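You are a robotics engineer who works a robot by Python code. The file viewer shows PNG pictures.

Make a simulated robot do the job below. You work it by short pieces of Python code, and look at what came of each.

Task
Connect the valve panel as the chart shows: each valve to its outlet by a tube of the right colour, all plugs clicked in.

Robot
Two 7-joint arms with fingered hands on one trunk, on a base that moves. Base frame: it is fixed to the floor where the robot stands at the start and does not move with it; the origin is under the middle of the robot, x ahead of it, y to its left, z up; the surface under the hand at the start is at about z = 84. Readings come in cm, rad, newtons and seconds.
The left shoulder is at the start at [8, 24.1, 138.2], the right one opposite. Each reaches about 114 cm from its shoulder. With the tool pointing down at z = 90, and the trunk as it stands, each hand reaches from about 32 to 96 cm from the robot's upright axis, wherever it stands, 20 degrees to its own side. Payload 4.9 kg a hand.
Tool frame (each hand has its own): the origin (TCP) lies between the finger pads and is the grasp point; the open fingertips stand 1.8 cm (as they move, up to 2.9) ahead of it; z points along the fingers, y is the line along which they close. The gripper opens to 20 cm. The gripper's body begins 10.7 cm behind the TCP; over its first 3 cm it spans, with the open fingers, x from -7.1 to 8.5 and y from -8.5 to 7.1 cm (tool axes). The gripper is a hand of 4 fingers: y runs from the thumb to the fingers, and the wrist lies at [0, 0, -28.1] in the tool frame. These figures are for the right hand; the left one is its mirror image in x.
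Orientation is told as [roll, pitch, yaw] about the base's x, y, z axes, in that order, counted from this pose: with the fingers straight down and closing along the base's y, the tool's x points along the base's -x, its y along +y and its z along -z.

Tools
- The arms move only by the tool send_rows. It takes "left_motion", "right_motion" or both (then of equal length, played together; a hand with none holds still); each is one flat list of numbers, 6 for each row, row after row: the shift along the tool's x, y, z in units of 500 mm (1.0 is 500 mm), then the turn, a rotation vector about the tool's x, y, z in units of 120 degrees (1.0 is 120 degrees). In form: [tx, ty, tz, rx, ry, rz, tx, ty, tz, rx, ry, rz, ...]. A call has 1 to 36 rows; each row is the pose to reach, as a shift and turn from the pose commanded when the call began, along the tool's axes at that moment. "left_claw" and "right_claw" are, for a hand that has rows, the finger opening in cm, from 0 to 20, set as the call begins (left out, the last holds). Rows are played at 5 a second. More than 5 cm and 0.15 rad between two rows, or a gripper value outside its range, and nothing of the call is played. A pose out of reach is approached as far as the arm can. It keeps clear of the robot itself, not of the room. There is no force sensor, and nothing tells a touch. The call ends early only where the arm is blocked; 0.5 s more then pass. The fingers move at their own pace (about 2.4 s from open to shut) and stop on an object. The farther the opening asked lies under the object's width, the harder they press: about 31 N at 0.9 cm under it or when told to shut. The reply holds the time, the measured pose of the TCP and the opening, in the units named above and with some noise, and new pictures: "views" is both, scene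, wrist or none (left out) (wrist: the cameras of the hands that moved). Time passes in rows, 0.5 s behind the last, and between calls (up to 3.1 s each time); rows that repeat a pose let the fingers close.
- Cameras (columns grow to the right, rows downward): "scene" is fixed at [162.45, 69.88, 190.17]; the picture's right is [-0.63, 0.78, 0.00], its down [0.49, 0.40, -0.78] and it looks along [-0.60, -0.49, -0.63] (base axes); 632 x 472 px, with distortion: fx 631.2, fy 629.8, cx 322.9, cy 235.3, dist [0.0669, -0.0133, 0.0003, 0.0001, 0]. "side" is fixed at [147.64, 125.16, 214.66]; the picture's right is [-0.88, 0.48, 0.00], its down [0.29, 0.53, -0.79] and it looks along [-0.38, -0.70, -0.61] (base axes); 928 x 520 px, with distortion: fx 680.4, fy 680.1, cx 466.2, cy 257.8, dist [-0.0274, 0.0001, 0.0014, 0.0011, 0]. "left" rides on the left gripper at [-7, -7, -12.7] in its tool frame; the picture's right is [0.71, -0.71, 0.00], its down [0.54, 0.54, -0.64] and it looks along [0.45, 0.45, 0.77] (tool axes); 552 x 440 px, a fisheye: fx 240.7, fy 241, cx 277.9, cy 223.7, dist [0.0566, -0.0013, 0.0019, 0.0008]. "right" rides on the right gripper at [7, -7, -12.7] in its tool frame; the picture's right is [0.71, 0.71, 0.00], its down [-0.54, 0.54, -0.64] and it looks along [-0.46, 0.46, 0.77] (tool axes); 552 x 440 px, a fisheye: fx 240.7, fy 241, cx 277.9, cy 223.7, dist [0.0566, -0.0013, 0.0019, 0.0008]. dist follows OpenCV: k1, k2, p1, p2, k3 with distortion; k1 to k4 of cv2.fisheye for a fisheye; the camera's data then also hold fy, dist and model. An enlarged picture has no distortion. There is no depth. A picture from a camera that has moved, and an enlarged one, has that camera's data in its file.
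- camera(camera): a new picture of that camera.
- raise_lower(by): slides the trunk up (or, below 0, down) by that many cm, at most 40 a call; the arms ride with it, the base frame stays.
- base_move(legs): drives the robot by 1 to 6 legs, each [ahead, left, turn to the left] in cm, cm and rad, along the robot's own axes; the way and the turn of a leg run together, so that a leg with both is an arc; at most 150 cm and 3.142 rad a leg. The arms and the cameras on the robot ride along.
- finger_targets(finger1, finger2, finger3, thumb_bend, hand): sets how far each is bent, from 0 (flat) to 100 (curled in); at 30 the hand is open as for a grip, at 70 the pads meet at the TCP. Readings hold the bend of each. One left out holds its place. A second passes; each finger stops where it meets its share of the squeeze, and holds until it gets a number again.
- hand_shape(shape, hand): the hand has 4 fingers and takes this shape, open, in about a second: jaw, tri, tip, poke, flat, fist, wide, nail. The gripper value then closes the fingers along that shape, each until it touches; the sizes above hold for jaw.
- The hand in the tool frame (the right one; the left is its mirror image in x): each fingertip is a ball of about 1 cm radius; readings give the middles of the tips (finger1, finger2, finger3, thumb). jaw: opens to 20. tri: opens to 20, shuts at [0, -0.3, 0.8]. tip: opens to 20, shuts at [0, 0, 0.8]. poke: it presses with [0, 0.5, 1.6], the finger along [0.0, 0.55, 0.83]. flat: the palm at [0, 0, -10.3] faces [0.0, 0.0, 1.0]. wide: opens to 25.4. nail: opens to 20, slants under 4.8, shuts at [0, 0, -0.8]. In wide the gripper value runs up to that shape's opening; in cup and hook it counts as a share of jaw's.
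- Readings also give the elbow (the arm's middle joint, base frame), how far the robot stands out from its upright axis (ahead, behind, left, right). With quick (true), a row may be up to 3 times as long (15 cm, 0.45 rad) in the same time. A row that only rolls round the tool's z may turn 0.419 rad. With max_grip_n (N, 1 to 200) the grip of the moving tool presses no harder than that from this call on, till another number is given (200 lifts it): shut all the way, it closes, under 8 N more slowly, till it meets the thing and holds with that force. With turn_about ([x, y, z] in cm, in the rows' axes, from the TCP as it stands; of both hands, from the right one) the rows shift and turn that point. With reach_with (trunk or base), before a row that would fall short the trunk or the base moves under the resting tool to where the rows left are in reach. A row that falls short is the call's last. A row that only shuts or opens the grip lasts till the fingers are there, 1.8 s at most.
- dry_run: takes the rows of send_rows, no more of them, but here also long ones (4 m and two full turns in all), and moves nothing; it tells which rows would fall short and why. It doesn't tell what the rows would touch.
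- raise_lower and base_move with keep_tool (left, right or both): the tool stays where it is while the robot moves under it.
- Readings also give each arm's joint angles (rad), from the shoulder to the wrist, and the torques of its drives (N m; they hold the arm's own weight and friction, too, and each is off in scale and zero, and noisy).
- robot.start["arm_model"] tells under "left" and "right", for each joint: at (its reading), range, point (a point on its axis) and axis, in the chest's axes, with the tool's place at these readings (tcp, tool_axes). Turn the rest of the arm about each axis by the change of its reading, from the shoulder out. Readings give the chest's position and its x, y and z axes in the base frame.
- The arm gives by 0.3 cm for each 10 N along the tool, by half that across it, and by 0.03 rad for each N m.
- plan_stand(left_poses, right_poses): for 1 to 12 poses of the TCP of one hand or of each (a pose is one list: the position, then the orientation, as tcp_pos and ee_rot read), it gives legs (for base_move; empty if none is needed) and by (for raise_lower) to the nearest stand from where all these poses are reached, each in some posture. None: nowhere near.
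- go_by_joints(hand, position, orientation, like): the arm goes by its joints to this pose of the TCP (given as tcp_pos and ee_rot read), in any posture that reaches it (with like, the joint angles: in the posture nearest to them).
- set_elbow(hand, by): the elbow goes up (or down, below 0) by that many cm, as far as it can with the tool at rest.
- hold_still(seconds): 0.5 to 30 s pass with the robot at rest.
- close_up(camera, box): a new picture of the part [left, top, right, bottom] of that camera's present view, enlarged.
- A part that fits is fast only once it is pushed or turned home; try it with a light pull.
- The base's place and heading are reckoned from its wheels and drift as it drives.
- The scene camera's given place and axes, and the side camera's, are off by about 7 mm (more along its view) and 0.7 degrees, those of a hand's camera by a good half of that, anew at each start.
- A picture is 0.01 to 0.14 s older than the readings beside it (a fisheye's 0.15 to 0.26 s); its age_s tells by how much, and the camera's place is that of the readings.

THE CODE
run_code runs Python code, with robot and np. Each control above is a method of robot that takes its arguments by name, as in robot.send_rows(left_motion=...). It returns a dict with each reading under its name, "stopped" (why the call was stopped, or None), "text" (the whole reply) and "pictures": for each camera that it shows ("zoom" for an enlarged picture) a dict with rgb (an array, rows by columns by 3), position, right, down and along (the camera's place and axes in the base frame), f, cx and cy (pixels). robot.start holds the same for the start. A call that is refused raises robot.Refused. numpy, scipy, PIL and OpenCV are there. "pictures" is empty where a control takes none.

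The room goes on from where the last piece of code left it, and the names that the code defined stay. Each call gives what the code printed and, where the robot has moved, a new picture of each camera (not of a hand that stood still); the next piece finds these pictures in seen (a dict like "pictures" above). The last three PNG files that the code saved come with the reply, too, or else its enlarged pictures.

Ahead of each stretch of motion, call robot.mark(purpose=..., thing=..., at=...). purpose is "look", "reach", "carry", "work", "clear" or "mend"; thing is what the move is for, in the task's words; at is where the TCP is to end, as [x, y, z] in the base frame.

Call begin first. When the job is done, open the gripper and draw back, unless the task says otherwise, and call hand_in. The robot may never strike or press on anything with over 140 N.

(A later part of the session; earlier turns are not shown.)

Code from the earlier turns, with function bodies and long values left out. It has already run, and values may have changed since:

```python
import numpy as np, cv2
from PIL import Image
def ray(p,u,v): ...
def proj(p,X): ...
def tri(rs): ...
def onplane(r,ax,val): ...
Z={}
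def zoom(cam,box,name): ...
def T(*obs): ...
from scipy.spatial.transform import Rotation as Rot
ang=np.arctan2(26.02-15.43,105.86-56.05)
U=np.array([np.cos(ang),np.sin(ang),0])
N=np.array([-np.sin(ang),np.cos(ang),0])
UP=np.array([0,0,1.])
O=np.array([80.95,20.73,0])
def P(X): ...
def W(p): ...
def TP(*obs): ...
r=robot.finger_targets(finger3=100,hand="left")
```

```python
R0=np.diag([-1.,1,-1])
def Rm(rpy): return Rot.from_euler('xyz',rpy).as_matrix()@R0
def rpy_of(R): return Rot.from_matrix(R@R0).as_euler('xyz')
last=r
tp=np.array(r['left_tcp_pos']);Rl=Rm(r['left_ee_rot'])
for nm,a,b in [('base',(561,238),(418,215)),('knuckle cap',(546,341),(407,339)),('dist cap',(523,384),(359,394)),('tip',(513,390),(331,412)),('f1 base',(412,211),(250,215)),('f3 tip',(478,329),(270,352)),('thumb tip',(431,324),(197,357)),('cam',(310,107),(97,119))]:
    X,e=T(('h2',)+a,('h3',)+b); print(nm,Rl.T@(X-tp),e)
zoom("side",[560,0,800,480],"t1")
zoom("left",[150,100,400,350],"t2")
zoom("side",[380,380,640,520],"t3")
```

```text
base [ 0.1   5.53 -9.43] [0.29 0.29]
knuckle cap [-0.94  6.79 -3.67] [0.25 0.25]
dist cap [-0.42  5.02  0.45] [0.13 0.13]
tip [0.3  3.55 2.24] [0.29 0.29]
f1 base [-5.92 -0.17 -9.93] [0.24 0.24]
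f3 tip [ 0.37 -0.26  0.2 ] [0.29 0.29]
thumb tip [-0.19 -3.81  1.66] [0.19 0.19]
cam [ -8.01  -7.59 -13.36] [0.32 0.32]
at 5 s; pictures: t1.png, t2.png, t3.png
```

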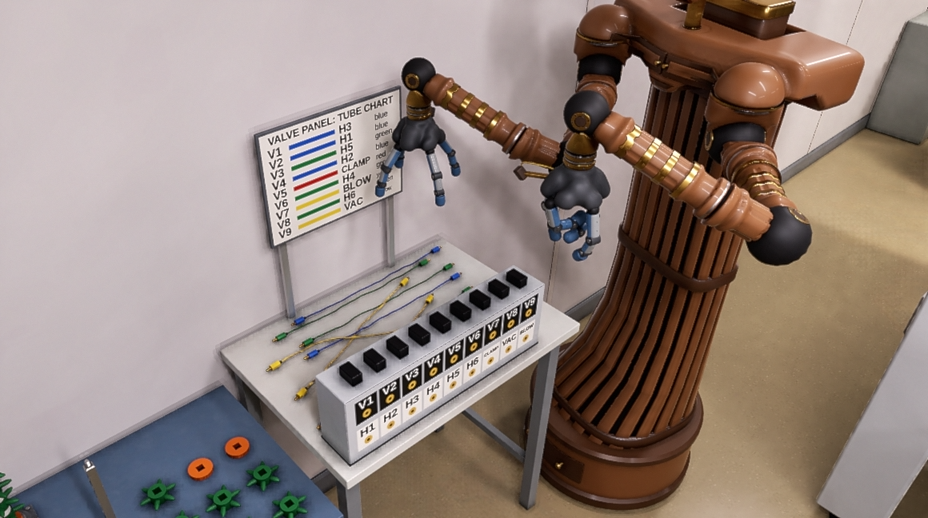

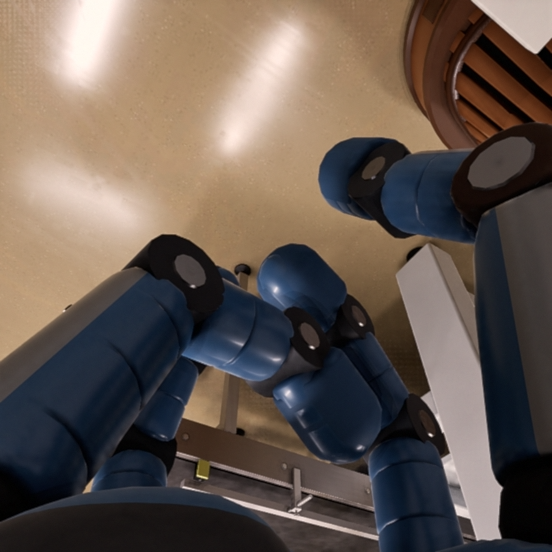

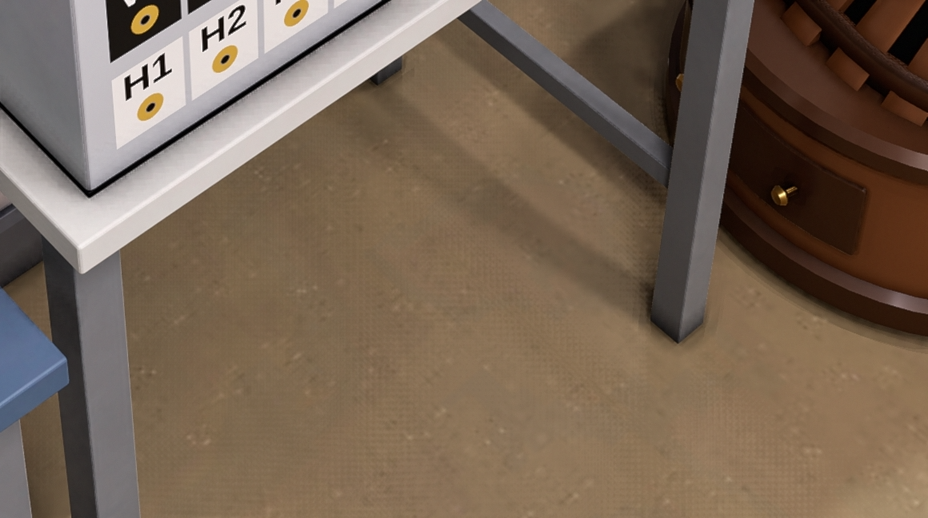

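```python
for nm,uv,z in [('white foot corner',(838,465),5),('wheel',(862,487),0),('white foot 2',(888,494),5),('white edge top',(927,300),5),('blue corner',(398,478),75),('blue far',(285,357),75),('leg',(570,472),0)]:
    X=onplane(ray(Z['side0'],*uv),2,z);print(nm,X,P(X))
print('blue far corner',TP(('side0',285,357),('scene0',101,403)))
print('wall/floor', P(onplane(ray(Z['side0'],640,278),2,0)),P(onplane(ray(Z['side0'],880,120),2,0)))
# undistorted views from left cam
def rectify(p,look,upv,f,w=900,h=700):
    look=np.array(look,float);look/=np.linalg.norm(look); rt=np.cross(look,upv);rt/=np.linalg.norm(rt);dn=np.cross(look,rt)
    uu,vv=np.meshgrid(np.arange(w)-w/2,np.arange(h)-h/2)
    D=look[None]+uu.reshape(-1,1)/f*rt+vv.reshape(-1,1)/f*dn
    q=proj(p,p['position']+D*10).astype(np.float32)
    return cv2.remap(p['rgb'],q[:,0].reshape(h,w),q[:,1].reshape(h,w),cv2.INTER_CUBIC)
def planeview(p,z,xr,yr,s,frame=None):
    xs=np.arange(xr[0],xr[1],1/s); ys=np.arange(yr[1],yr[0],-1/s)
    xx,yy=np.meshgrid(xs,ys); X=np.stack([xx.ravel(),yy.ravel(),np.full(xx.size,z)],1)
    if frame is not None: X=frame(X)
    q=proj(p,X).astype(np.float32)
    return cv2.remap(p['rgb'],q[:,0].reshape(xx.shape),q[:,1].reshape(xx.shape),cv2.INTER_CUBIC)
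im=planeview(Z['left0'],0,(-100,250),(-50,280),2.5)
for x in range(-100,250,50):
    cv2.line(im,(int((x+100)*2.5),0),(int((x+100)*2.5),im.shape[0]),(255,255,255),1);cv2.putText(im,str(x),(int((x+100)*2.5)+2,15),0,.5,(255,255,0))
for y in range(-50,280,50):
    cv2.line(im,(0,int((280-y)*2.5)),(im.shape[1],int((280-y)*2.5)),(255,255,255),1);cv2.putText(im,str(y),(2,int((280-y)*2.5)-2),0,.5,(255,255,0))
Image.fromarray(im).save('a.png')
im=planeview(Z['side0'],0,(-100,250),(-50,280),2.5)
for x in range(-100,250,50):
    cv2.line(im,(int((x+100)*2.5),0),(int((x+100)*2.5),im.shape[0]),(255,255,255),1);cv2.putText(im,str(x),(int((x+100)*2.5)+2,15),0,.5,(255,255,0))
for y in range(-50,280,50):
    cv2.line(im,(0,int((280-y)*2.5)),(im.shape[1],int((280-y)*2.5)),(255,255,255),1);cv2.putText(im,str(y),(2,int((280-y)*2.5)-2),0,.5,(255,255,0))
Image.fromarray(im).save('b.png')
zoom("left",[180,180,552,440],"t2")
```

```text
white foot corner [-43.22  57.83   5.  ] [-113.74   62.11    5.  ]
wheel [-47.42  66.86  -0.  ] [-115.97   71.81   -0.  ]
white foot 2 [-48.5   74.58   5.  ] [-115.42   79.59    5.  ]
white edge top [-159.94   16.46    5.  ] [-236.51   45.92    5.  ]
blue corner [115.93  32.45  75.  ] [36.65  4.19 75.  ]
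blue far [128.05 -19.42  75.  ] [ 37.72 -49.07  75.  ]
leg [42.06 10.48  0.  ] [-40.17  -1.94   0.  ]
blue far corner (array([ 37.07, -49.66,  75.  ]), array([0.67, 0.67]))
wall/floor [-150.97  -56.68    0.  ] [-428.12  -57.7     0.  ]
at 5 s; pictures: a.png, b.png, t2.png
```

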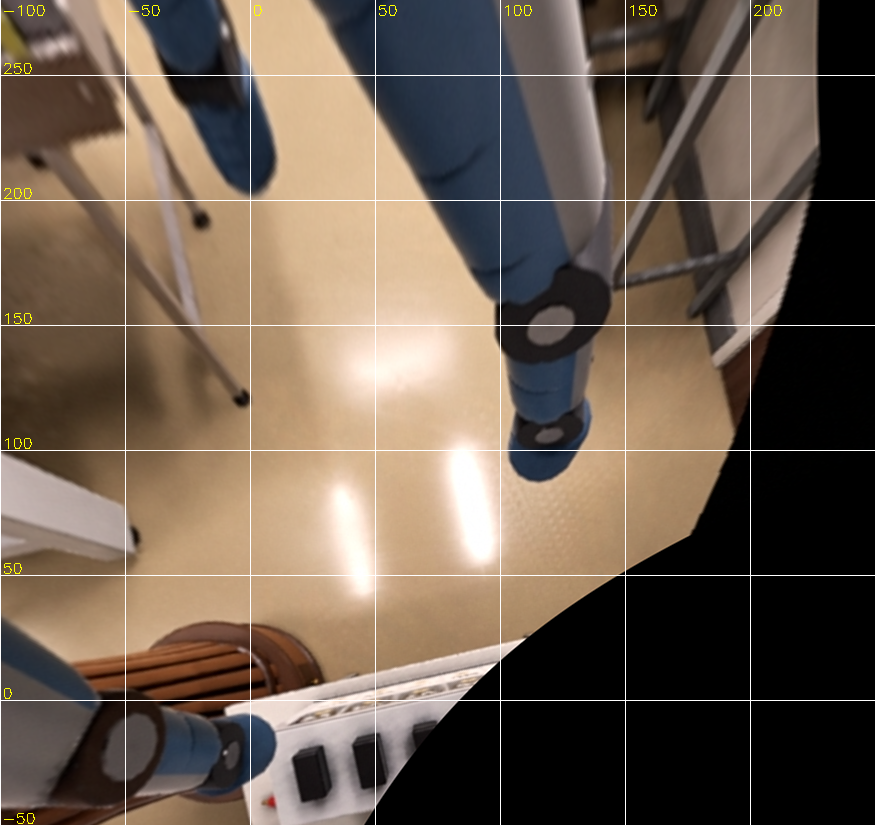

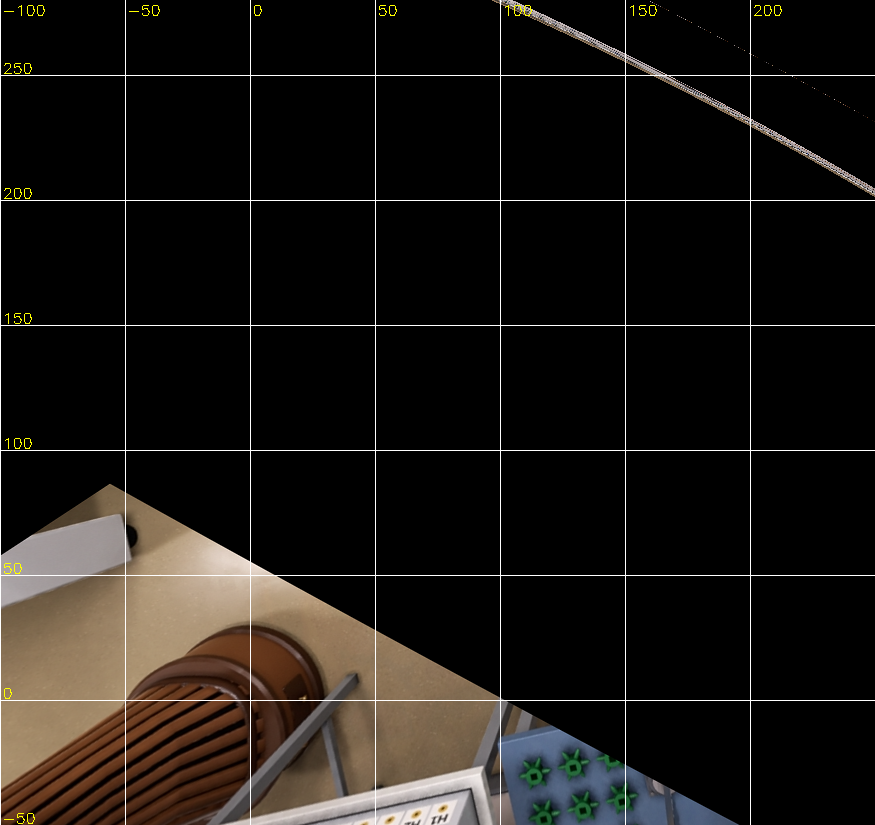

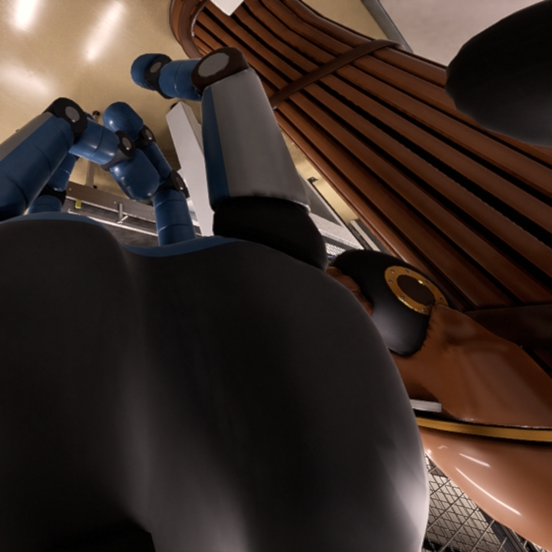

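```python
def sil(cam,u,v):
    o,d=ray(Z[cam],u,v); t=-(o[:2]@d[:2])/(d[:2]@d[:2]); X=o+t*d; return X
for uv in [(668,100),(650,170),(633,230),(615,300),(765,255),(790,170),(740,330)]: print('side',uv,sil('side0',*uv))
for uv in [(452,100),(441,150),(434,195),(555,170),(540,250),(575,100)]: print('scene',uv,sil('scene0',*uv))
AM={h:{k:np.array(v) for k,v in robot.start['arm_model'][h].items()} for h in ['left','right']}
def fk(h,q):
    m=AM[h]; R=np.eye(3); t=np.zeros(3); pts=[];axs=[]
    for i in range(7):
        a=m['axis'][i]/np.linalg.norm(m['axis'][i]); p=m['point'][i]
        pts.append(R@p+t); axs.append(R@a)
        Ri=Rot.from_rotvec(a*(q[i]-m['at'][i])).as_matrix()
        t=R@(p-Ri@p)+t; R=R@Ri
    return R@m['tcp']+t, R@m['tool_axes'].T, np.array(pts), np.array(axs)
for h in AM:
    p,R,pts,axs=fk(h,np.zeros(7)); print(h,p);print(R);print(pts);print(axs)
```

```text
side (668, 100) [  8.55  -8.87 131.82]
side (650, 170) [  9.59  -9.81 108.31]
side (633, 230) [ 11.   -11.03  85.24]
side (615, 300) [ 12.42 -12.22  54.25]
side (765, 255) [-13.9  21.7  87.7]
side (790, 170) [-13.57  21.   117.74]
side (740, 330) [-13.89  21.68  55.79]
scene (452, 100) [  4.43  -8.88 102.8 ]
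scene (441, 150) [ 5.   -9.88 85.45]
scene (434, 195) [  5.13 -10.09  68.03]
scene (555, 170) [-6.32 22.52 85.38]
scene (540, 250) [-6.6  24.68 54.84]
scene (575, 100) [ -6.33  22.56 108.32]
left [   7.88   24.05 -113.99]
[[ 0.  1.  0.]
 [ 1. -0.  0.]
 [ 0.  0. -1.]]
[[  7.28  23.78  11.13]
 [  7.33  23.8    0.1 ]
 [  7.39  23.83 -13.32]
 [ 11.69  23.89 -44.61]
 [  7.62  23.92 -57.84]
 [  7.76  23.98 -85.92]
 [  7.79  24.   -92.92]]
[[-0. -0.  1.]
 [-0. -1. -0.]
 [-0. -0.  1.]
 [-0. -1. -0.]
 [-0. -0.  1.]
 [-0. -1. -0.]
 [-0. -0.  1.]]
right [   7.87  -24.14 -114.08]
[[-0.  1.  0.]
 [ 1.  0.  0.]
 [ 0.  0. -1.]]
[[  7.28 -24.41  11.03]
 [  7.33 -24.39   0.  ]
 [  7.4  -24.36 -13.42]
 [ 11.69 -24.29 -44.7 ]
 [  7.61 -24.27 -57.93]
 [  7.75 -24.21 -86.01]
 [  7.78 -24.19 -93.01]]
[[ 0.  0. -1.]
 [ 0. -1. -0.]
 [ 0.  0. -1.]
 [ 0. -1. -0.]
 [ 0.  0. -1.]
 [ 0. -1. -0.]
 [ 0.  0. -1.]]
at 5 s; pictures: none, as the robot has not moved
```

```python
from scipy.optimize import least_squares
def ik(h,p,R,q0,elbow=None,w=0.02):
    lo,hi=AM[h]['range'].T
    def f(q):
        pp,RR,pts,_=fk(h,q)
        e=[pp-p,30*Rot.from_matrix(RR@R.T).as_rotvec()]
        e.append(w*(pts[3]-elbow) if elbow is not None else 0.05*(q-q0))
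        return np.concatenate(e)
    s=least_squares(f,np.clip(q0,lo+1e-3,hi-1e-3),bounds=(lo,hi),max_nfev=80)
    pp,RR,pts,_=fk(h,s.x)
    return s.x,np.linalg.norm(pp-p)+30*np.linalg.norm(Rot.from_matrix(RR@R.T).as_rotvec()),pts
# grasp frames: 'back' diagonal b = where the pinch pair sits in the tool frame
FD={'right':{'finger1':(1,0),'finger2':(0,1),'finger3':(-1,0),'thumb_bend':(0,-1)},'left':{'finger1':(-1,0),'finger2':(0,1),'finger3':(1,0),'thumb_bend':(0,-1)}}
def bdiag(h,pair):
    v=np.array(FD[h][pair[0]],float)+np.array(FD[h][pair[1]]); return np.array([v[0],v[1],0])/np.sqrt(2)
def toolR(h,pair,a,up,phi):
    # a: plug axis (toward pin), up: side on which the hand sits
    a=np.array(a,float);a/=np.linalg.norm(a);up=np.array(up,float);up=up-a*(up@a);up/=np.linalg.norm(up)
    z=np.cos(phi)*a-np.sin(phi)*up; d=np.sin(phi)*a+np.cos(phi)*up
    dt=-bdiag(h,pair); zt=np.array([0,0,1.])
    return np.stack([d,np.cross(z,d),z],1)@np.stack([dt,np.cross(zt,dt),zt],0)
def pinchpt(h,pair): return bdiag(h,pair)*1.9+np.array([0,0,0.75])
Rc=np.array([[0,1,0],[-1,0,0],[0,0,1.]])  # chest axes (columns) in panel frame when facing -n
def chk(h,pair,pos,a,up,stand,phi=np.radians(40),show=True):
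    R=toolR(h,pair,a,up,phi); tcp=np.array(pos)-R@pinchpt(h,pair); c=np.array(stand,float)
    best=None
    s=1 if h=='left' else -1
    for q7 in [-2,0,2]:
      for q5 in [-1.5,0,1.5]:
        q0=np.array([0.5*s,1.0,-0.8*s,1.2,q5,-1.0,q7])
        q,e,pts=ik(h,Rc.T@(tcp-c),Rc.T@R,q0,elbow=np.array([25,s*55,-10.]),w=0.01)
        if q[5]<0 and (best is None or e<best[1]-0.05): best=(q,e,pts)
        if best is not None and best[1]<0.1: break
      if best is not None and best[1]<0.1: break
    q,e,pts=best
    if show: print(h,pair,np.array(pos),'err %.2f'%e,q,'elbow',Rc@pts[3]+c,'wrist',Rc@pts[5]+c,'cam',tcp+R@np.array([-7*s,-7,-12.7]))
    return q,e
for pair in [('finger1','finger2'),('finger3','thumb_bend'),('finger2','finger3')]:
    chk('left',pair,[27,-37.8,85],[1,0.15,0],UP,[-4,36,142])
    chk('left',pair,[0,4,97],[0,-1,0],UP,[-4,62,142])
    chk('right',pair,[-35,-40.7,85],[-1,0,0],UP,[-4,36,142])
    chk('right',pair,[0,4,97],[0,-1,0],UP,[-4,62,142])
```

```text
left ('finger1', 'finger2') [ 27.  -37.8  85. ] err 0.06 [ 0.33  0.92 -1.36  0.97  0.29 -1.98 -0.07] elbow [ 27.61  -6.93 115.84] wrist [  6.39 -40.89 104.96] cam [ 16.55 -29.36  95.1 ]
left ('finger1', 'finger2') [ 0  4 97] err 0.01 [-1.87 -0.3   1.1   2.28 -0.36 -1.52 -1.59] elbow [29.57 47.63 98.82] wrist [  0.01  24.87 116.97] cam [  9.9   13.08 107.1 ]
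right ('finger1', 'finger2') [-35.  -40.7  85. ] err 0.03 [-0.1   0.62 -0.19  0.97 -0.75 -1.79 -0.63] elbow [-24.47  -0.65 108.2 ] wrist [-14.15 -40.71 104.97] cam [-25.92 -30.8   95.1 ]
right ('finger1', 'finger2') [ 0  4 97] err 0.00 [ 0.45  1.01 -1.91  2.15  0.06 -1.77 -0.69] elbow [-41.13  19.48 117.17] wrist [  0.01  24.86 116.98] cam [ -9.9   13.08 107.1 ]
left ('finger3', 'thumb_bend') [ 27.  -37.8  85. ] err 0.01 [ 0.33  1.13 -1.78  0.97  0.78 -1.87 -3.  ] elbow [ 28.86 -10.63 122.33] wrist [  6.38 -40.89 104.99] cam [ 19.49 -48.94  95.1 ]
left ('finger3', 'thumb_bend') [ 0  4 97] err 0.01 [ 0.2   1.72 -2.42  2.28  0.4  -1.48 -3.  ] elbow [ 25.82  10.33 146.04] wrist [  0.    24.86 116.98] cam [ -9.9   13.08 107.1 ]
right ('finger3', 'thumb_bend') [-35.  -40.7  85. ] err 0.01 [ 0.26  1.27 -2.06  0.97  1.01 -1.68 -3.  ] elbow [-35.8  -13.04 127.08] wrist [-14.15 -40.69 104.98] cam [-25.92 -50.6   95.1 ]
right ('finger3', 'thumb_bend') [ 0  4 97] err 0.01 [-1.87  1.25  2.03  2.15 -0.51 -0.64  0.07] elbow [ 12.72  63.27 126.1 ] wrist [ -0.02  24.85 116.99] cam [  9.9   13.08 107.1 ]
left ('finger2', 'finger3') [ 27.  -37.8  85. ] err 0.01 [ 0.33  1.09 -1.71  0.97  0.7  -1.9  -1.46] elbow [ 28.9  -10.   121.14] wrist [  6.37 -40.88 104.98] cam [ 24.31 -38.2  102.68]
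left ('finger2', 'finger3') [ 0  4 97] err 0.00 [ 0.68  1.08 -2.04  2.28  0.04 -1.68 -2.26] elbow [ 41.34  22.29 119.62] wrist [  0.01  24.86 116.98] cam [ -0.     6.72 114.68]
right ('finger2', 'finger3') [-35.  -40.7  85. ] err 0.03 [ 0.15  0.7  -0.75  0.97 -0.36 -1.89 -2.03] elbow [-30.25  -2.79 110.  ] wrist [-14.15 -40.7  104.97] cam [-32.28 -40.7  102.68]
right ('finger2', 'finger3') [ 0  4 97] err 0.00 [ 0.45  1.01 -1.92  2.15  0.06 -1.77 -2.26] elbow [-41.14  19.48 117.17] wrist [ -0.    24.86 116.98] cam [  0.     6.72 114.68]
at 5 s; pictures: none, as the robot has not moved
```

```python
p=zoom("right",[280,15,345,80],"a")
print({k:v for k,v in p.items() if k!='rgb'})
def WW(X): return O[None]+X[:,:1]*U[None]+X[:,1:2]*N[None]+X[:,2:]*UP[None]
im=planeview(p,84.9,(-40,-28),(-43,-33),70,frame=WW)
for i in range(0,13): cv2.line(im,(i*70,0),(i*70,12),(255,255,255),1)
Image.fromarray(im).save('b.png')
zoom("side",[405,370,435,420],"c")
```

```text
{'position': array([ 60.92, -27.62, 133.96]), 'right': array([-0.71,  0.71, -0.  ]), 'down': array([0.54, 0.54, 0.64]), 'along': array([ 0.45,  0.45, -0.77]), 'f': 1173.5, 'cx': 56.2, 'cy': 1328.8, 'age_s': 0.205}
at 5 s; pictures: a.png, b.png, c.png
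```

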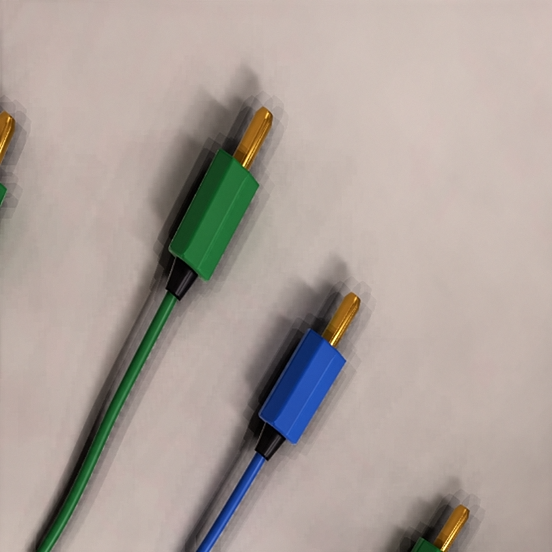

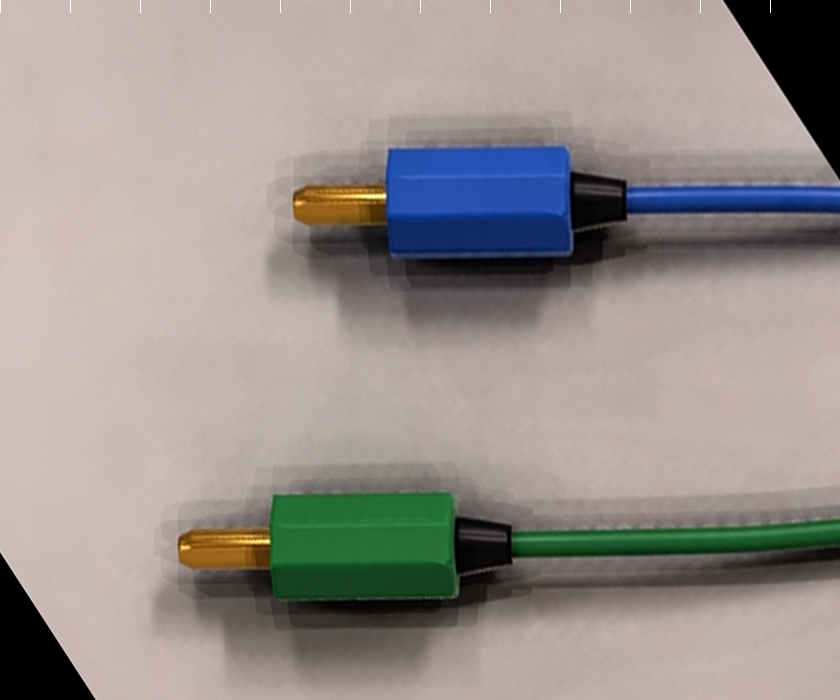

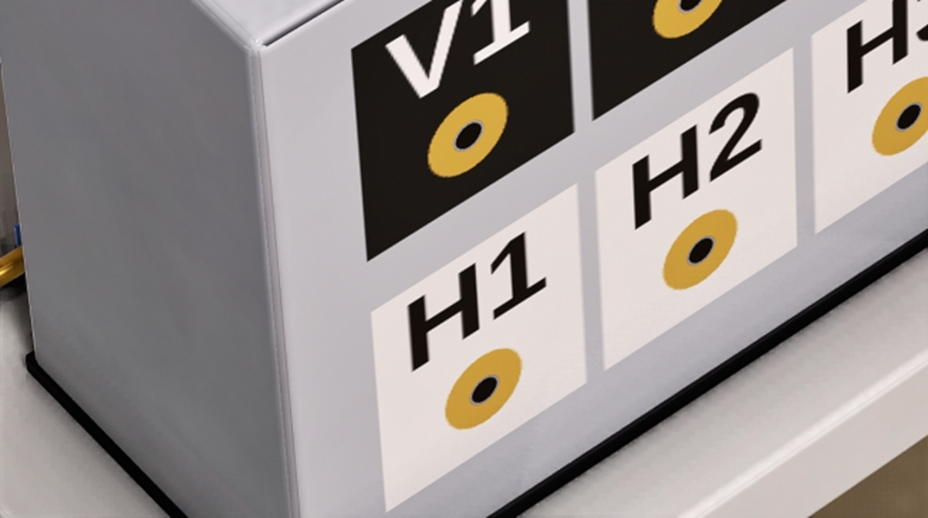

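```python
import time
from scipy.interpolate import PchipInterpolator
from scipy.spatial.transform import Slerp
# F: panel frame -> reading frame
F={'ang':ang,'O':np.array([80.95,20.73,0.])}
def FR(): return Rot.from_euler('z',F['ang']).as_matrix()
def toW(p,R=None): return (FR()@np.array(p,float)+F['O']) if R is None else (FR()@np.array(p,float)+F['O'],FR()@R)
def toP(p,R=None): return (FR().T@(np.array(p,float)-F['O'])) if R is None else (FR().T@(np.array(p,float)-F['O']),FR().T@R)
S={'r':last}; CMD={}
def meas(h,r=None):
    r=r or S['r']; return np.array(r[h+'_tcp_pos']),Rm(r[h+'_ee_rot'])
def upd(r,reset=()):
    if 'left_tcp_pos' in r: S['r']=r
    for h in reset: CMD[h]=meas(h)
    if r.get('stopped'): print('STOPPED',r['stopped'])
    return r
upd(last,('left','right'))
def cur(h): return toP(*CMD[h])
def basepose():
    x,y,th=S['r']['robot x, y, heading']; p=toP([x,y,0]); return np.array([p[0],p[1],th-F['ang']])
def status():
    r=S['r']; b=basepose()
    print('t',r['time_s'],'base',b[:2],'%.1f'%np.degrees(b[2]),'chest z',r['chest position'][2])
    for h in ['left','right']:
        p,R=toP(*meas(h)); pc,Rc_=cur(h)
        print(h,'tcp',p,'err',p-pc,np.degrees(Rot.from_matrix(R@Rc_.T).as_rotvec()),'elbow',toP(r[h+'_elbow']),'q',np.array(r[h+'_joint angles']),'bend',r[h+'_bend'])
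PHI=np.radians(48); PIN=np.array([0,0,0.8])
def GR(a,up=(0,0,1),phi=None):
    phi=PHI if phi is None else phi
    a=np.array(a,float);a/=np.linalg.norm(a);up=np.array(up,float);up=up-a*(up@a);up/=np.linalg.norm(up)
    z=np.cos(phi)*a-np.sin(phi)*up; d=np.sin(phi)*a+np.cos(phi)*up
    y=-d; return np.stack([np.cross(y,z),y,z],1)
def GP(pos,a,up=(0,0,1),phi=None):
    R=GR(a,up,phi); return np.array(pos,float)-R@PIN,R
def plan(wps,step=4.4,rstep=0.13,ease=True,nmin=1):
    # wps: {hand:[(p,R),...]} in panel frame, equal counts; returns {hand:[(p,R) per row]}
    hs=list(wps); full={h:[cur(h)]+list(wps[h]) for h in hs}; n=len(full[hs[0]])
    seg=[max(max(np.linalg.norm(full[h][i+1][0]-full[h][i][0])/step,np.linalg.norm(Rot.from_matrix(full[h][i+1][1]@full[h][i][1].T).as_rotvec())/rstep,1e-3) for h in hs) for i in range(n-1)]
    s=np.r_[0,np.cumsum(seg)]; ss=np.linspace(0,s[-1],600); dense={}
    for h in hs:
        pp=PchipInterpolator(s,np.array([w[0] for w in full[h]]))(ss)
        q=Rot.from_matrix(np.array([w[1] for w in full[h]])).as_quat()
        for i in range(1,n):
            if q[i]@q[i-1]<0:q[i]*=-1
        qq=PchipInterpolator(s,q)(ss); qq/=np.linalg.norm(qq,axis=1)[:,None]
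        dense[h]=(pp,qq)
    c=np.max([np.maximum(np.linalg.norm(np.diff(dense[h][0],axis=0),axis=1)/step,2*np.arccos(np.clip((dense[h][1][1:]*dense[h][1][:-1]).sum(1),-1,1))/rstep) for h in hs],axis=0)
    c=np.r_[0,np.cumsum(c+1e-9)]; L=c[-1]
    m=max(nmin,int(np.ceil(L+(1.2 if ease and L>1 else 0))))
    v=np.ones(m)
    if ease and m>=3: v[0]=0.5;v[-1]=0.3
    tt=np.cumsum(v)/v.sum()*L; out={}
    for h in hs:
        pp=np.stack([np.interp(tt,c,dense[h][0][:,k]) for k in range(3)],1); qq=np.stack([np.interp(tt,c,dense[h][1][:,k]) for k in range(4)],1)
        out[h]=list(zip(pp,Rot.from_quat(qq).as_matrix()))
    return out
def rows_of(h,poses):
    p0,R_=cur(h); o=[]
    for p,R in poses: o+=list(R_.T@(p-p0)/50)+list(Rot.from_matrix(R_.T@R).as_rotvec()/np.radians(120))
    return [float(x) for x in o]
def play(pl,dry=False,**kw):
    n=len(next(iter(pl.values())))
    if dry:
        idx=list(range(n)) if n<=36 else list(np.linspace(0,n-1,36).astype(int))
        r=robot.dry_run(**{h+'_motion':rows_of(h,[pl[h][i] for i in idx]) for h in pl}); print('rows',n,r['text'][:600]); return r
    for i in range(0,n,36):
        r=robot.send_rows(**{h+'_motion':rows_of(h,pl[h][i:i+36]) for h in pl},**kw)
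        upd(r)
        for h in pl: CMD[h]=toW(*pl[h][i:i+36][-1])
        if r.get('stopped'):
            print(r['text'][:400])
            for h in pl: CMD[h]=meas(h)
            break
    return r
def go(dry=False,step=4.4,rstep=0.13,nmin=1,kw={},**w):
    return play(plan(w,step,rstep,nmin=nmin),dry,**kw)
def twist(a,b):
    th=b[2]-a[2]; c,s=np.cos(a[2]),np.sin(a[2]); d=np.array([[c,s],[-s,c]])@(np.array(b[:2])-np.array(a[:2]))
    V=np.eye(2) if abs(th)<1e-6 else np.array([[np.sin(th),-(1-np.cos(th))],[1-np.cos(th),np.sin(th)]])/th
    v=np.linalg.solve(V,d); return [float(v[0]),float(v[1]),float(th)]
def sim(a,l,n=20):
    o=[np.array(a,float)]
    for i in range(n):
        x=o[-1];th=x[2]+l[2]/n/2;o.append(x+np.array([np.cos(th)*l[0]-np.sin(th)*l[1],np.sin(th)*l[0]+np.cos(th)*l[1],l[2]])/n)
    return np.array(o)
b0=basepose(); mid=np.array([-66,45,np.radians(-25)]); goal=np.array([-2,33,-np.pi/2])
for a,b in [(b0,mid),(mid,goal)]:
    l=twist(a,b); o=sim(a,l); print(l)
    du=np.maximum(np.maximum(-45.8-o[:,0],o[:,0]-35),0); dn=np.maximum(o[:,1]-3,0)
    print('table clearance',np.hypot(du,dn).round(0))
    print('right hand n',(o[:,1]+68*np.sin(o[:,2])-20.4*np.cos(o[:,2])).round(0))
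st=np.array([-2,33,150.])
QL={}
for h,s in [('left',1),('right',-1)]:
    for nm,(p,R),c in [('hover',GP([-2+21*s,-18,126],[0.6*s,-0.8,0]),st),('pick',GP([27,-37.8,85],[1,.15,0]) if s>0 else GP([-20,-32.5,85],[-.89,-.46,0]),st),('pick2',GP([16,-39.7,85],[1,0,0]) if s>0 else GP([-34.5,-40.7,85],[-1,0,0]),st),('ins',GP([-12.7,4,97] if s>0 else [-25,4,88.5],[0,-1,0]),np.array([-2,62,150.]))]:
        q,e,pts=ik(h,Rc.T@(p-c),Rc.T@R,np.array([0.5,1.1,-1.7,1.4,0.5,-1.7,-1.2]),elbow=np.array([28,s*48,-18.]),w=0.01)
        QL[h,nm]=q; print(h,nm,'%.2f'%e,q,'elbow',Rc@pts[3]+c,'wrist',Rc@pts[5]+c)
```

```text
[1.3791088358478076, 51.8273046532113, -0.22784367453483267]
table clearance [38. 37. 37. 36. 35. 35. 35. 35. 35. 35. 35. 36. 37. 38. 39. 40. 41. 42. 44. 45. 47.]
right hand n [-38. -36. -34. -32. -30. -29. -27. -25. -23. -21. -20. -18. -16. -14. -13. -11.  -9.  -7.  -6.  -4.  -2.]
[46.98735924277141, 50.17727352409866, -1.1344640137963142]
table clearance [47. 46. 46. 46. 46. 46. 46. 46. 46. 46. 45. 45. 44. 43. 41. 40. 38. 36. 34. 32. 30.]
right hand n [ -2.  -4.  -6.  -8.  -9. -11. -13. -15. -16. -18. -20. -22. -23. -25. -27. -28. -30. -31. -32. -34. -35.]
left hover 0.80 [ 0.69  1.67 -1.7   2.57  1.08 -2.01 -0.69] elbow [ 47.17 -11.18 154.13] wrist [  7.    -3.18 147.48]
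left pick 0.01 [ 0.33  0.95 -1.63  0.93  0.63 -1.76 -0.65] elbow [ 29.72 -10.11 124.12] wrist [  7.89 -40.65 106.45]
left pick2 0.01 [ 0.09  0.94 -1.51  0.8   0.56 -1.73 -0.72] elbow [ 20.84 -10.85 123.96] wrist [ -3.32 -39.69 106.45]
left ins 0.00 [ 0.33  0.85 -1.84  1.92  0.08 -1.66 -1.52] elbow [ 28.76  22.21 119.84] wrist [-12.69  23.32 118.45]
right hover 0.52 [ 0.68  1.68 -1.71  2.57  1.09 -2.01 -0.67] elbow [-51.13 -11.56 154.32] wrist [-11.13  -2.96 147.47]
right pick 0.00 [ 0.45  0.9  -1.87  1.45  0.37 -1.77 -0.81] elbow [-37.79  -6.99 121.36] wrist [ -2.83 -23.64 106.45]
right pick2 0.00 [ 0.39  0.96 -1.66  0.96  0.55 -1.68 -0.79] elbow [-36.31  -9.71 124.18] wrist [-15.18 -40.71 106.45]
right ins 0.00 [ 1.02  1.21 -2.44  2.08 -0.07 -1.14 -1.33] elbow [-59.67  30.92 131.42] wrist [-24.99  23.32 109.95]
at 5 s; pictures: none, as the robot has not moved
```

```python
def drive(*goals,**kw):
    a=basepose(); legs=[]
    for g in goals: legs.append(twist(a,g)); a=np.array(g,float)
    r=robot.base_move(legs=legs,**kw); upd(r,('left','right')); return r
def fing(h,**k):
    r=robot.finger_targets(hand=h,**k); upd(r); return r
robot.mark(purpose="reach",thing="yellow tube for V7 to BLOW",at=[float(x) for x in toW([-23,-27,122])])
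drive([-68,47,np.radians(-25)])
upd(robot.raise_lower(by=12),('left','right'))
fing('left',finger1=60,finger3=60)
fing('right',finger1=60,finger3=60,thumb_bend=58,finger2=100)
fing('left',finger2=100)
status()
```

```text
t 15.2 base [-68.27  46.25] -25.7 chest z 150.32
left tcp [  1.31  47.8  143.07] err [ 0.02 -0.01  0.22] [0. 0. 0.] elbow [-10.12  83.47 153.16] q [ 0.98  1.59 -1.1   1.88  1.74 -2.01  2.52] bend [60.0, 83.0, 60.0, 60.0]
right tcp [-15.64  -1.92 133.25] err [-0.14 -0.18  0.14] [0. 0. 0.] elbow [-28.68  34.06 144.28] q [-0.83  1.39  1.15  1.8  -1.47 -2.02 -2.48] bend [60.0, 98.0, 60.0, 57.0]
at 15 s; pictures: scene, right, left, side
```

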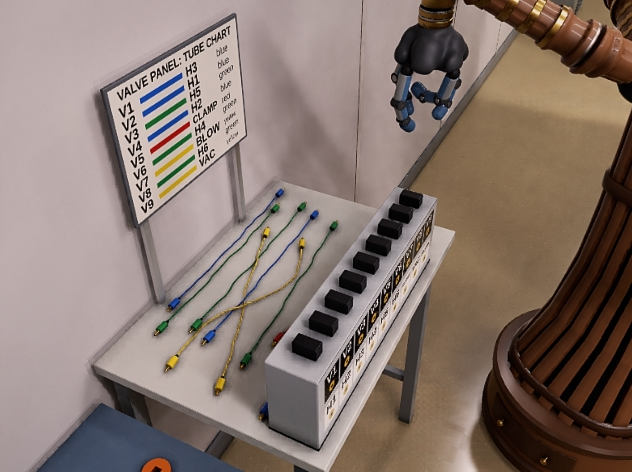

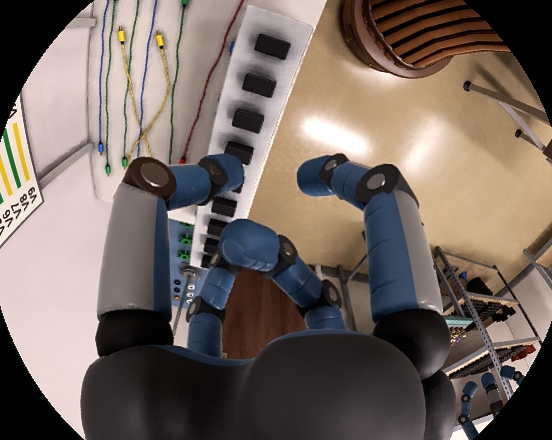

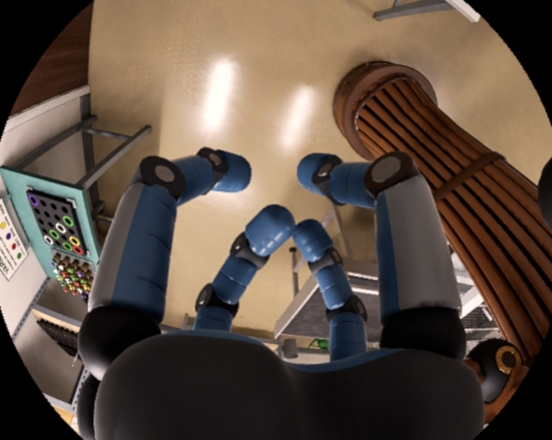

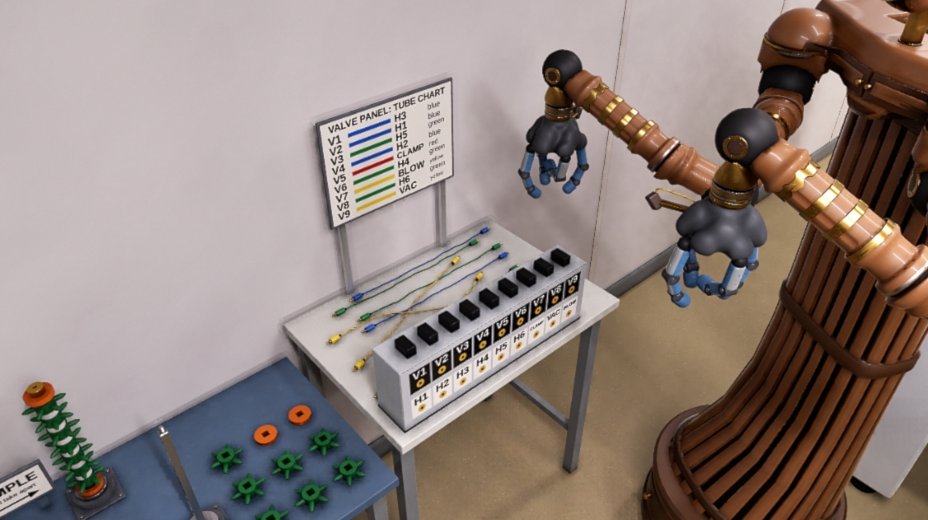

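```python
r=fing('right',thumb_bend=100); print(r['left_bend'],r['right_bend'],r['right_fingertips'])
r=fing('left',thumb_bend=100); print(r['left_bend'],r['left_fingertips'],r['right_bend'],r['right_fingertips'])
b=basepose(); Rb=Rot.from_euler('z',b[2]).as_matrix(); cb=np.array([b[0],b[1],150.])
HOV={}
for h,s in [('left',1),('right',-1)]:
    p,R=GP([-2+23*s,-29,120],[0.7*s,-0.7,0])
    pc,Rr=Rc.T@(p-st),Rc.T@R
    q,e,pts=ik(h,pc,Rr,np.array([0.5,1.1,-1.7,1.4,0.5,-1.7,-1.2]),elbow=np.array([28,s*48,-18.]),w=0.01)
    HOV[h]=(Rb@pc+cb,Rb@Rr,q); print(h,e,q,Rc@pts[3]+st,HOV[h][0])
```

```text
[60.0, 100.0, 60.0, 60.0] [60.0, 99.0, 60.0, 82.0] [[3.53, -0.02, 0.9], [-0.01, -2.34, -5.61], [-3.41, -0.04, 0.77], [-0.04, 1.75, -2.04]]
[60.0, 99.0, 60.0, 84.0] [[-3.32, -0.03, 0.85], [-0.01, -2.27, -5.69], [3.41, -0.05, 0.77], [-0.01, 1.94, -2.42]] [60.0, 100.0, 60.0, 84.0] [[3.53, -0.02, 0.9], [-0.02, -2.26, -5.81], [-3.41, -0.04, 0.77], [-0.04, 1.97, -2.53]]
left 0.00546740673004778 [ 0.73  1.45 -1.73  2.26  0.81 -2.01 -0.93] [ 48.41 -10.04 144.21] [ -2.94  39.91 120.59]
right 0.005446400257361028 [ 0.72  1.46 -1.74  2.25  0.82 -2.01 -0.92] [-52.43 -10.5  144.48] [-22.56  -0.85 120.59]
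at 18 s; pictures: scene, side
```

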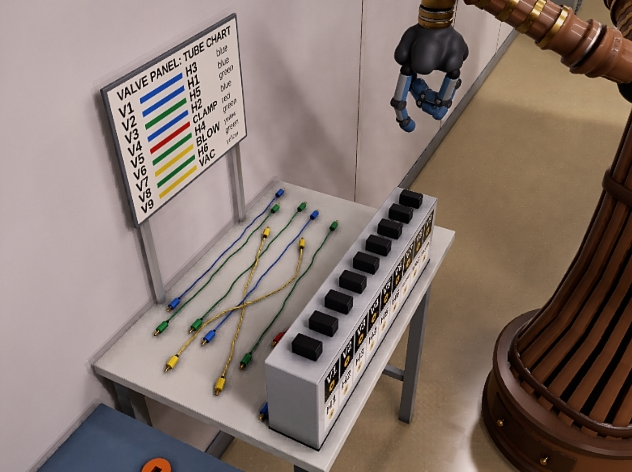

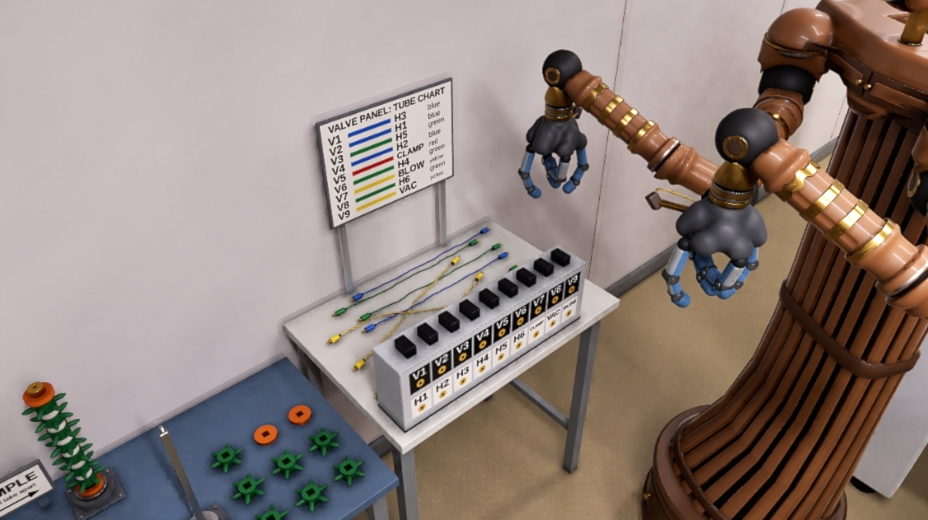

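```python
HOV={}
for h,s in [('left',1),('right',-1)]:
    p,R=GP([-2+21*s,-33,120],[0.35*s,-0.94,0])
    pc,Rr=Rc.T@(p-st),Rc.T@R
    q,e,pts=ik(h,pc,Rr,np.array([0.5,1.1,-1.7,1.4,0.5,-1.7,-1.2]),elbow=np.array([28,s*48,-12.]),w=0.01)
    HOV[h]=(Rb@pc+cb,Rb@Rr,q); print(h,e,q,Rc@pts[3]+st,HOV[h][0])
def gbj(h,p,R,like):
    pw,Rw=toW(p,R)
    r=robot.go_by_joints(hand=h,position=[float(x) for x in pw],orientation=[float(x) for x in rpy_of(Rw)],like=[float(x) for x in like]); upd(r,(h,)); return r
for h in ['right','left']:
    r=gbj(h,*HOV[h]); print(r['text'][:200])
status()
```

```text
left 0.0005327862218232717 [ 0.89  1.2  -1.62  2.31  0.52 -1.85 -1.58] [ 51.59  -3.89 134.07] [ -0.23  36.6  120.59]
right 0.0005531710377513529 [ 0.87  1.2  -1.61  2.3   0.52 -1.86 -1.57] [-55.66  -4.35 133.91] [-18.28  -0.91 120.59]
time_s: 26.6
left_tcp_pos: [72.24, 67.74, 143.02]
left_ee_rot: [-0.003, 0.001, -0.239]
left_opening: 3.68
left_shape: fingers
left_bend: [60.0, 100.0, 60.0, 87.0]
left_fingertips: [[-3.32, -0.03, 0.85
time_s: 34.4
left_tcp_pos: [73.17, 56.5, 120.62]
left_ee_rot: [-0.73, -0.001, 1.69]
left_opening: 3.71
left_shape: fingers
left_bend: [60.0, 100.0, 60.0, 86.0]
left_fingertips: [[-3.32, -0.03, 0.85], 
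t 34.4 base [-68.27  46.25] -25.7 chest z 150.14
left tcp [ -0.17  36.61 120.62] err [0. 0. 0.] [0. 0. 0.] elbow [-10.83  78.25 134.08] q [ 0.89  1.21 -1.62  2.34  0.52 -1.87 -1.55] bend [60.0, 100.0, 60.0, 86.0]
right tcp [-18.31  -0.94 120.6 ] err [ 0.01  0.01 -0.01] [0. 0. 0.] elbow [-57.63 -18.85 134.22] q [ 0.89  1.21 -1.62  2.35  0.52 -1.87 -1.55] bend [60.0, 100.0, 60.0, 87.0]
at 34 s; pictures: scene, right, left, side
```

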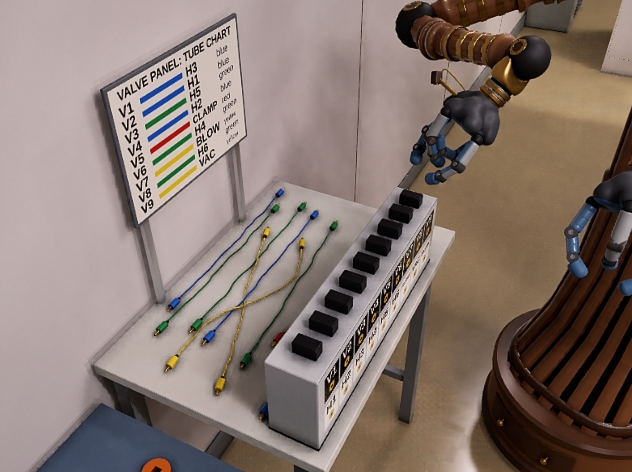

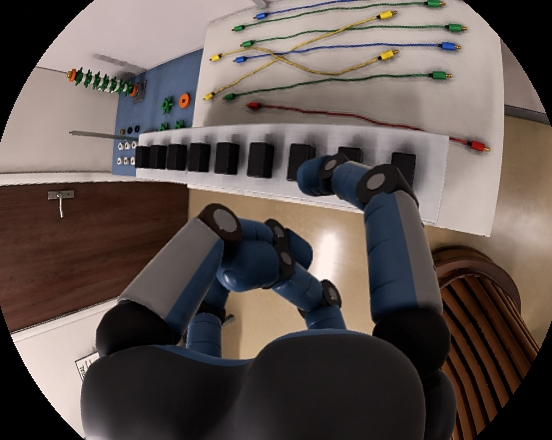

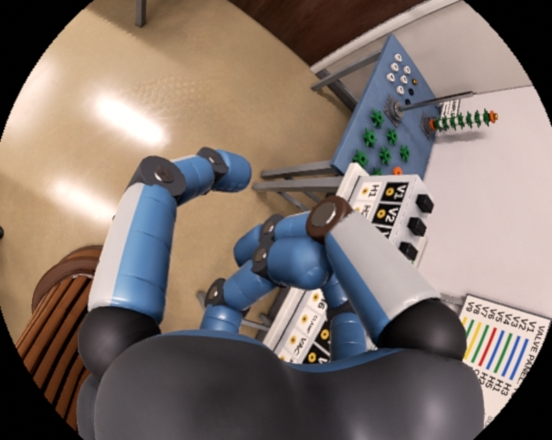

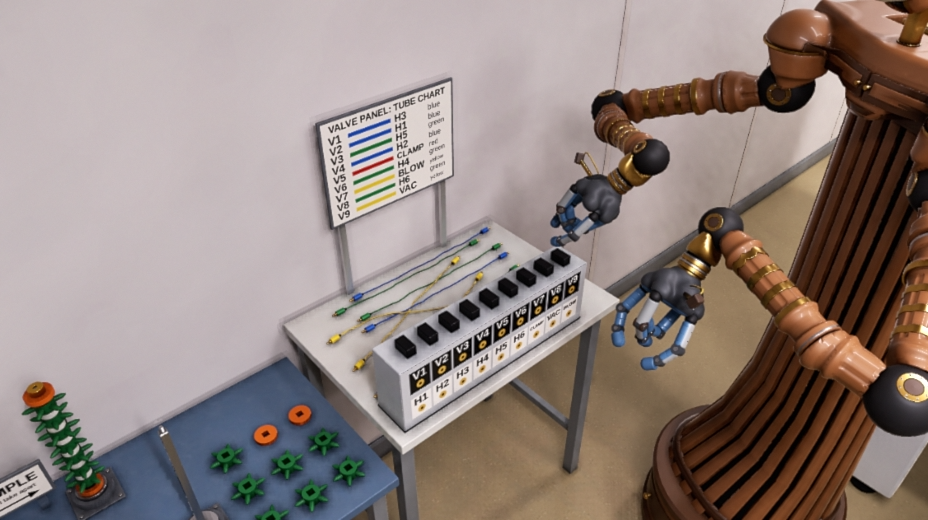

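```python
print(S['r']['left_fingertips'],S['r']['right_fingertips'])
STAND=[1]
def zoom(cam,box,name,save=True):
    r=robot.close_up(camera=cam,box=[int(round(b)) for b in box]); p=dict(r["pictures"]["zoom"]); p['cam']=cam; p['stand']=STAND[0]; Z[name]=p
    if save: Image.fromarray(p["rgb"]).save(name+".png")
    return p
zoom('scene',[400,80,520,200],'f1')
zoom('side',[595,250,725,380],'f2')
zoom('right',[360,0,510,170],'k1')
```

```text
[[-3.32, -0.03, 0.85], [-0.01, -2.3, -5.97], [3.41, -0.05, 0.77], [0.0, 2.09, -2.49]] [[3.53, -0.02, 0.9], [-0.02, -2.32, -5.94], [-3.41, -0.04, 0.77], [0.02, 2.02, -2.53]]
at 34 s; pictures: f1.png, f2.png, k1.png
```

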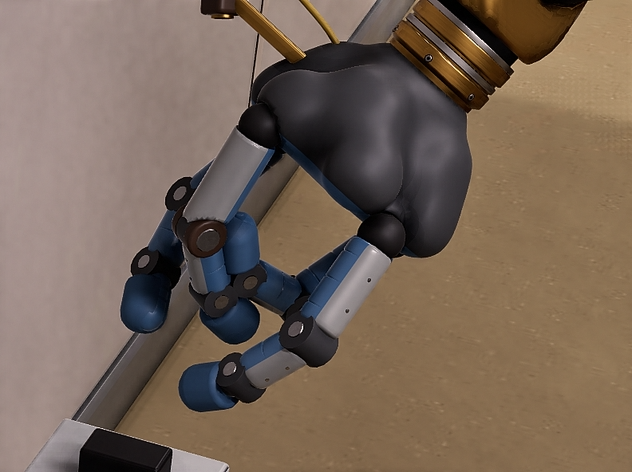

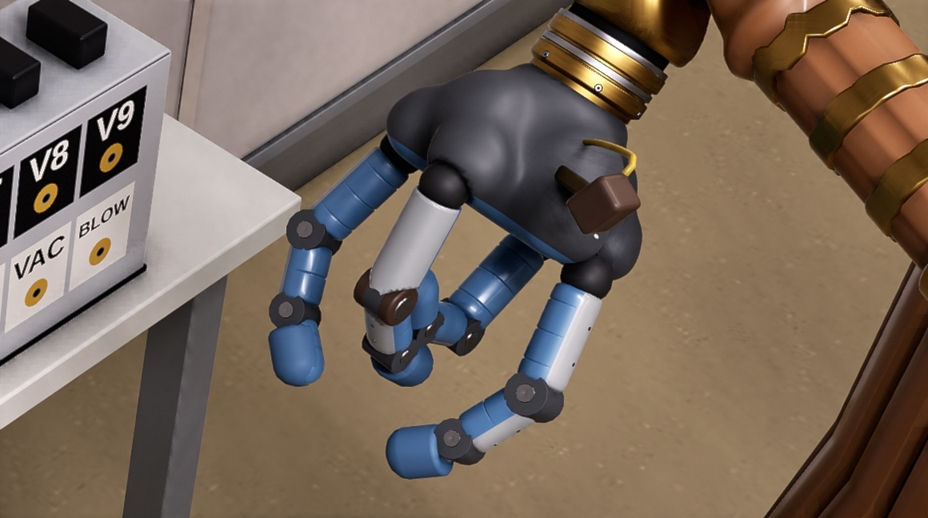

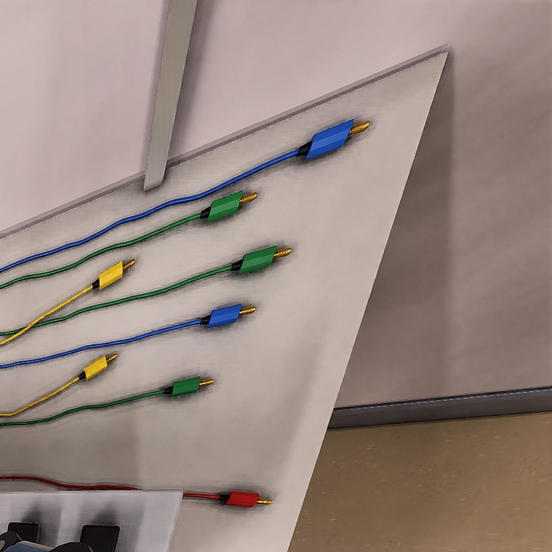

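```python
drive([-2,34,-np.pi/2]); STAND[0]+=1
r=upd(robot.hold_still(seconds=0.5),('left','right'))
status()
```

```text
t 39.4 base [-2.72 34.63] -89.9 chest z 150.18
left tcp [ 18.37 -30.41 120.67] err [0. 0. 0.] [0. 0. 0.] elbow [ 51.51  -2.91 134.1 ] q [ 0.89  1.21 -1.62  2.34  0.52 -1.87 -1.55] bend [60.0, 100.0, 60.0, 85.0]
right tcp [-23.25 -30.6  120.56] err [0. 0. 0.] [0. 0. 0.] elbow [-56.44  -2.94 134.08] q [ 0.89  1.21 -1.62  2.35  0.52 -1.87 -1.56] bend [60.0, 100.0, 60.0, 85.0]
at 39 s; pictures: scene, right, left, side
```

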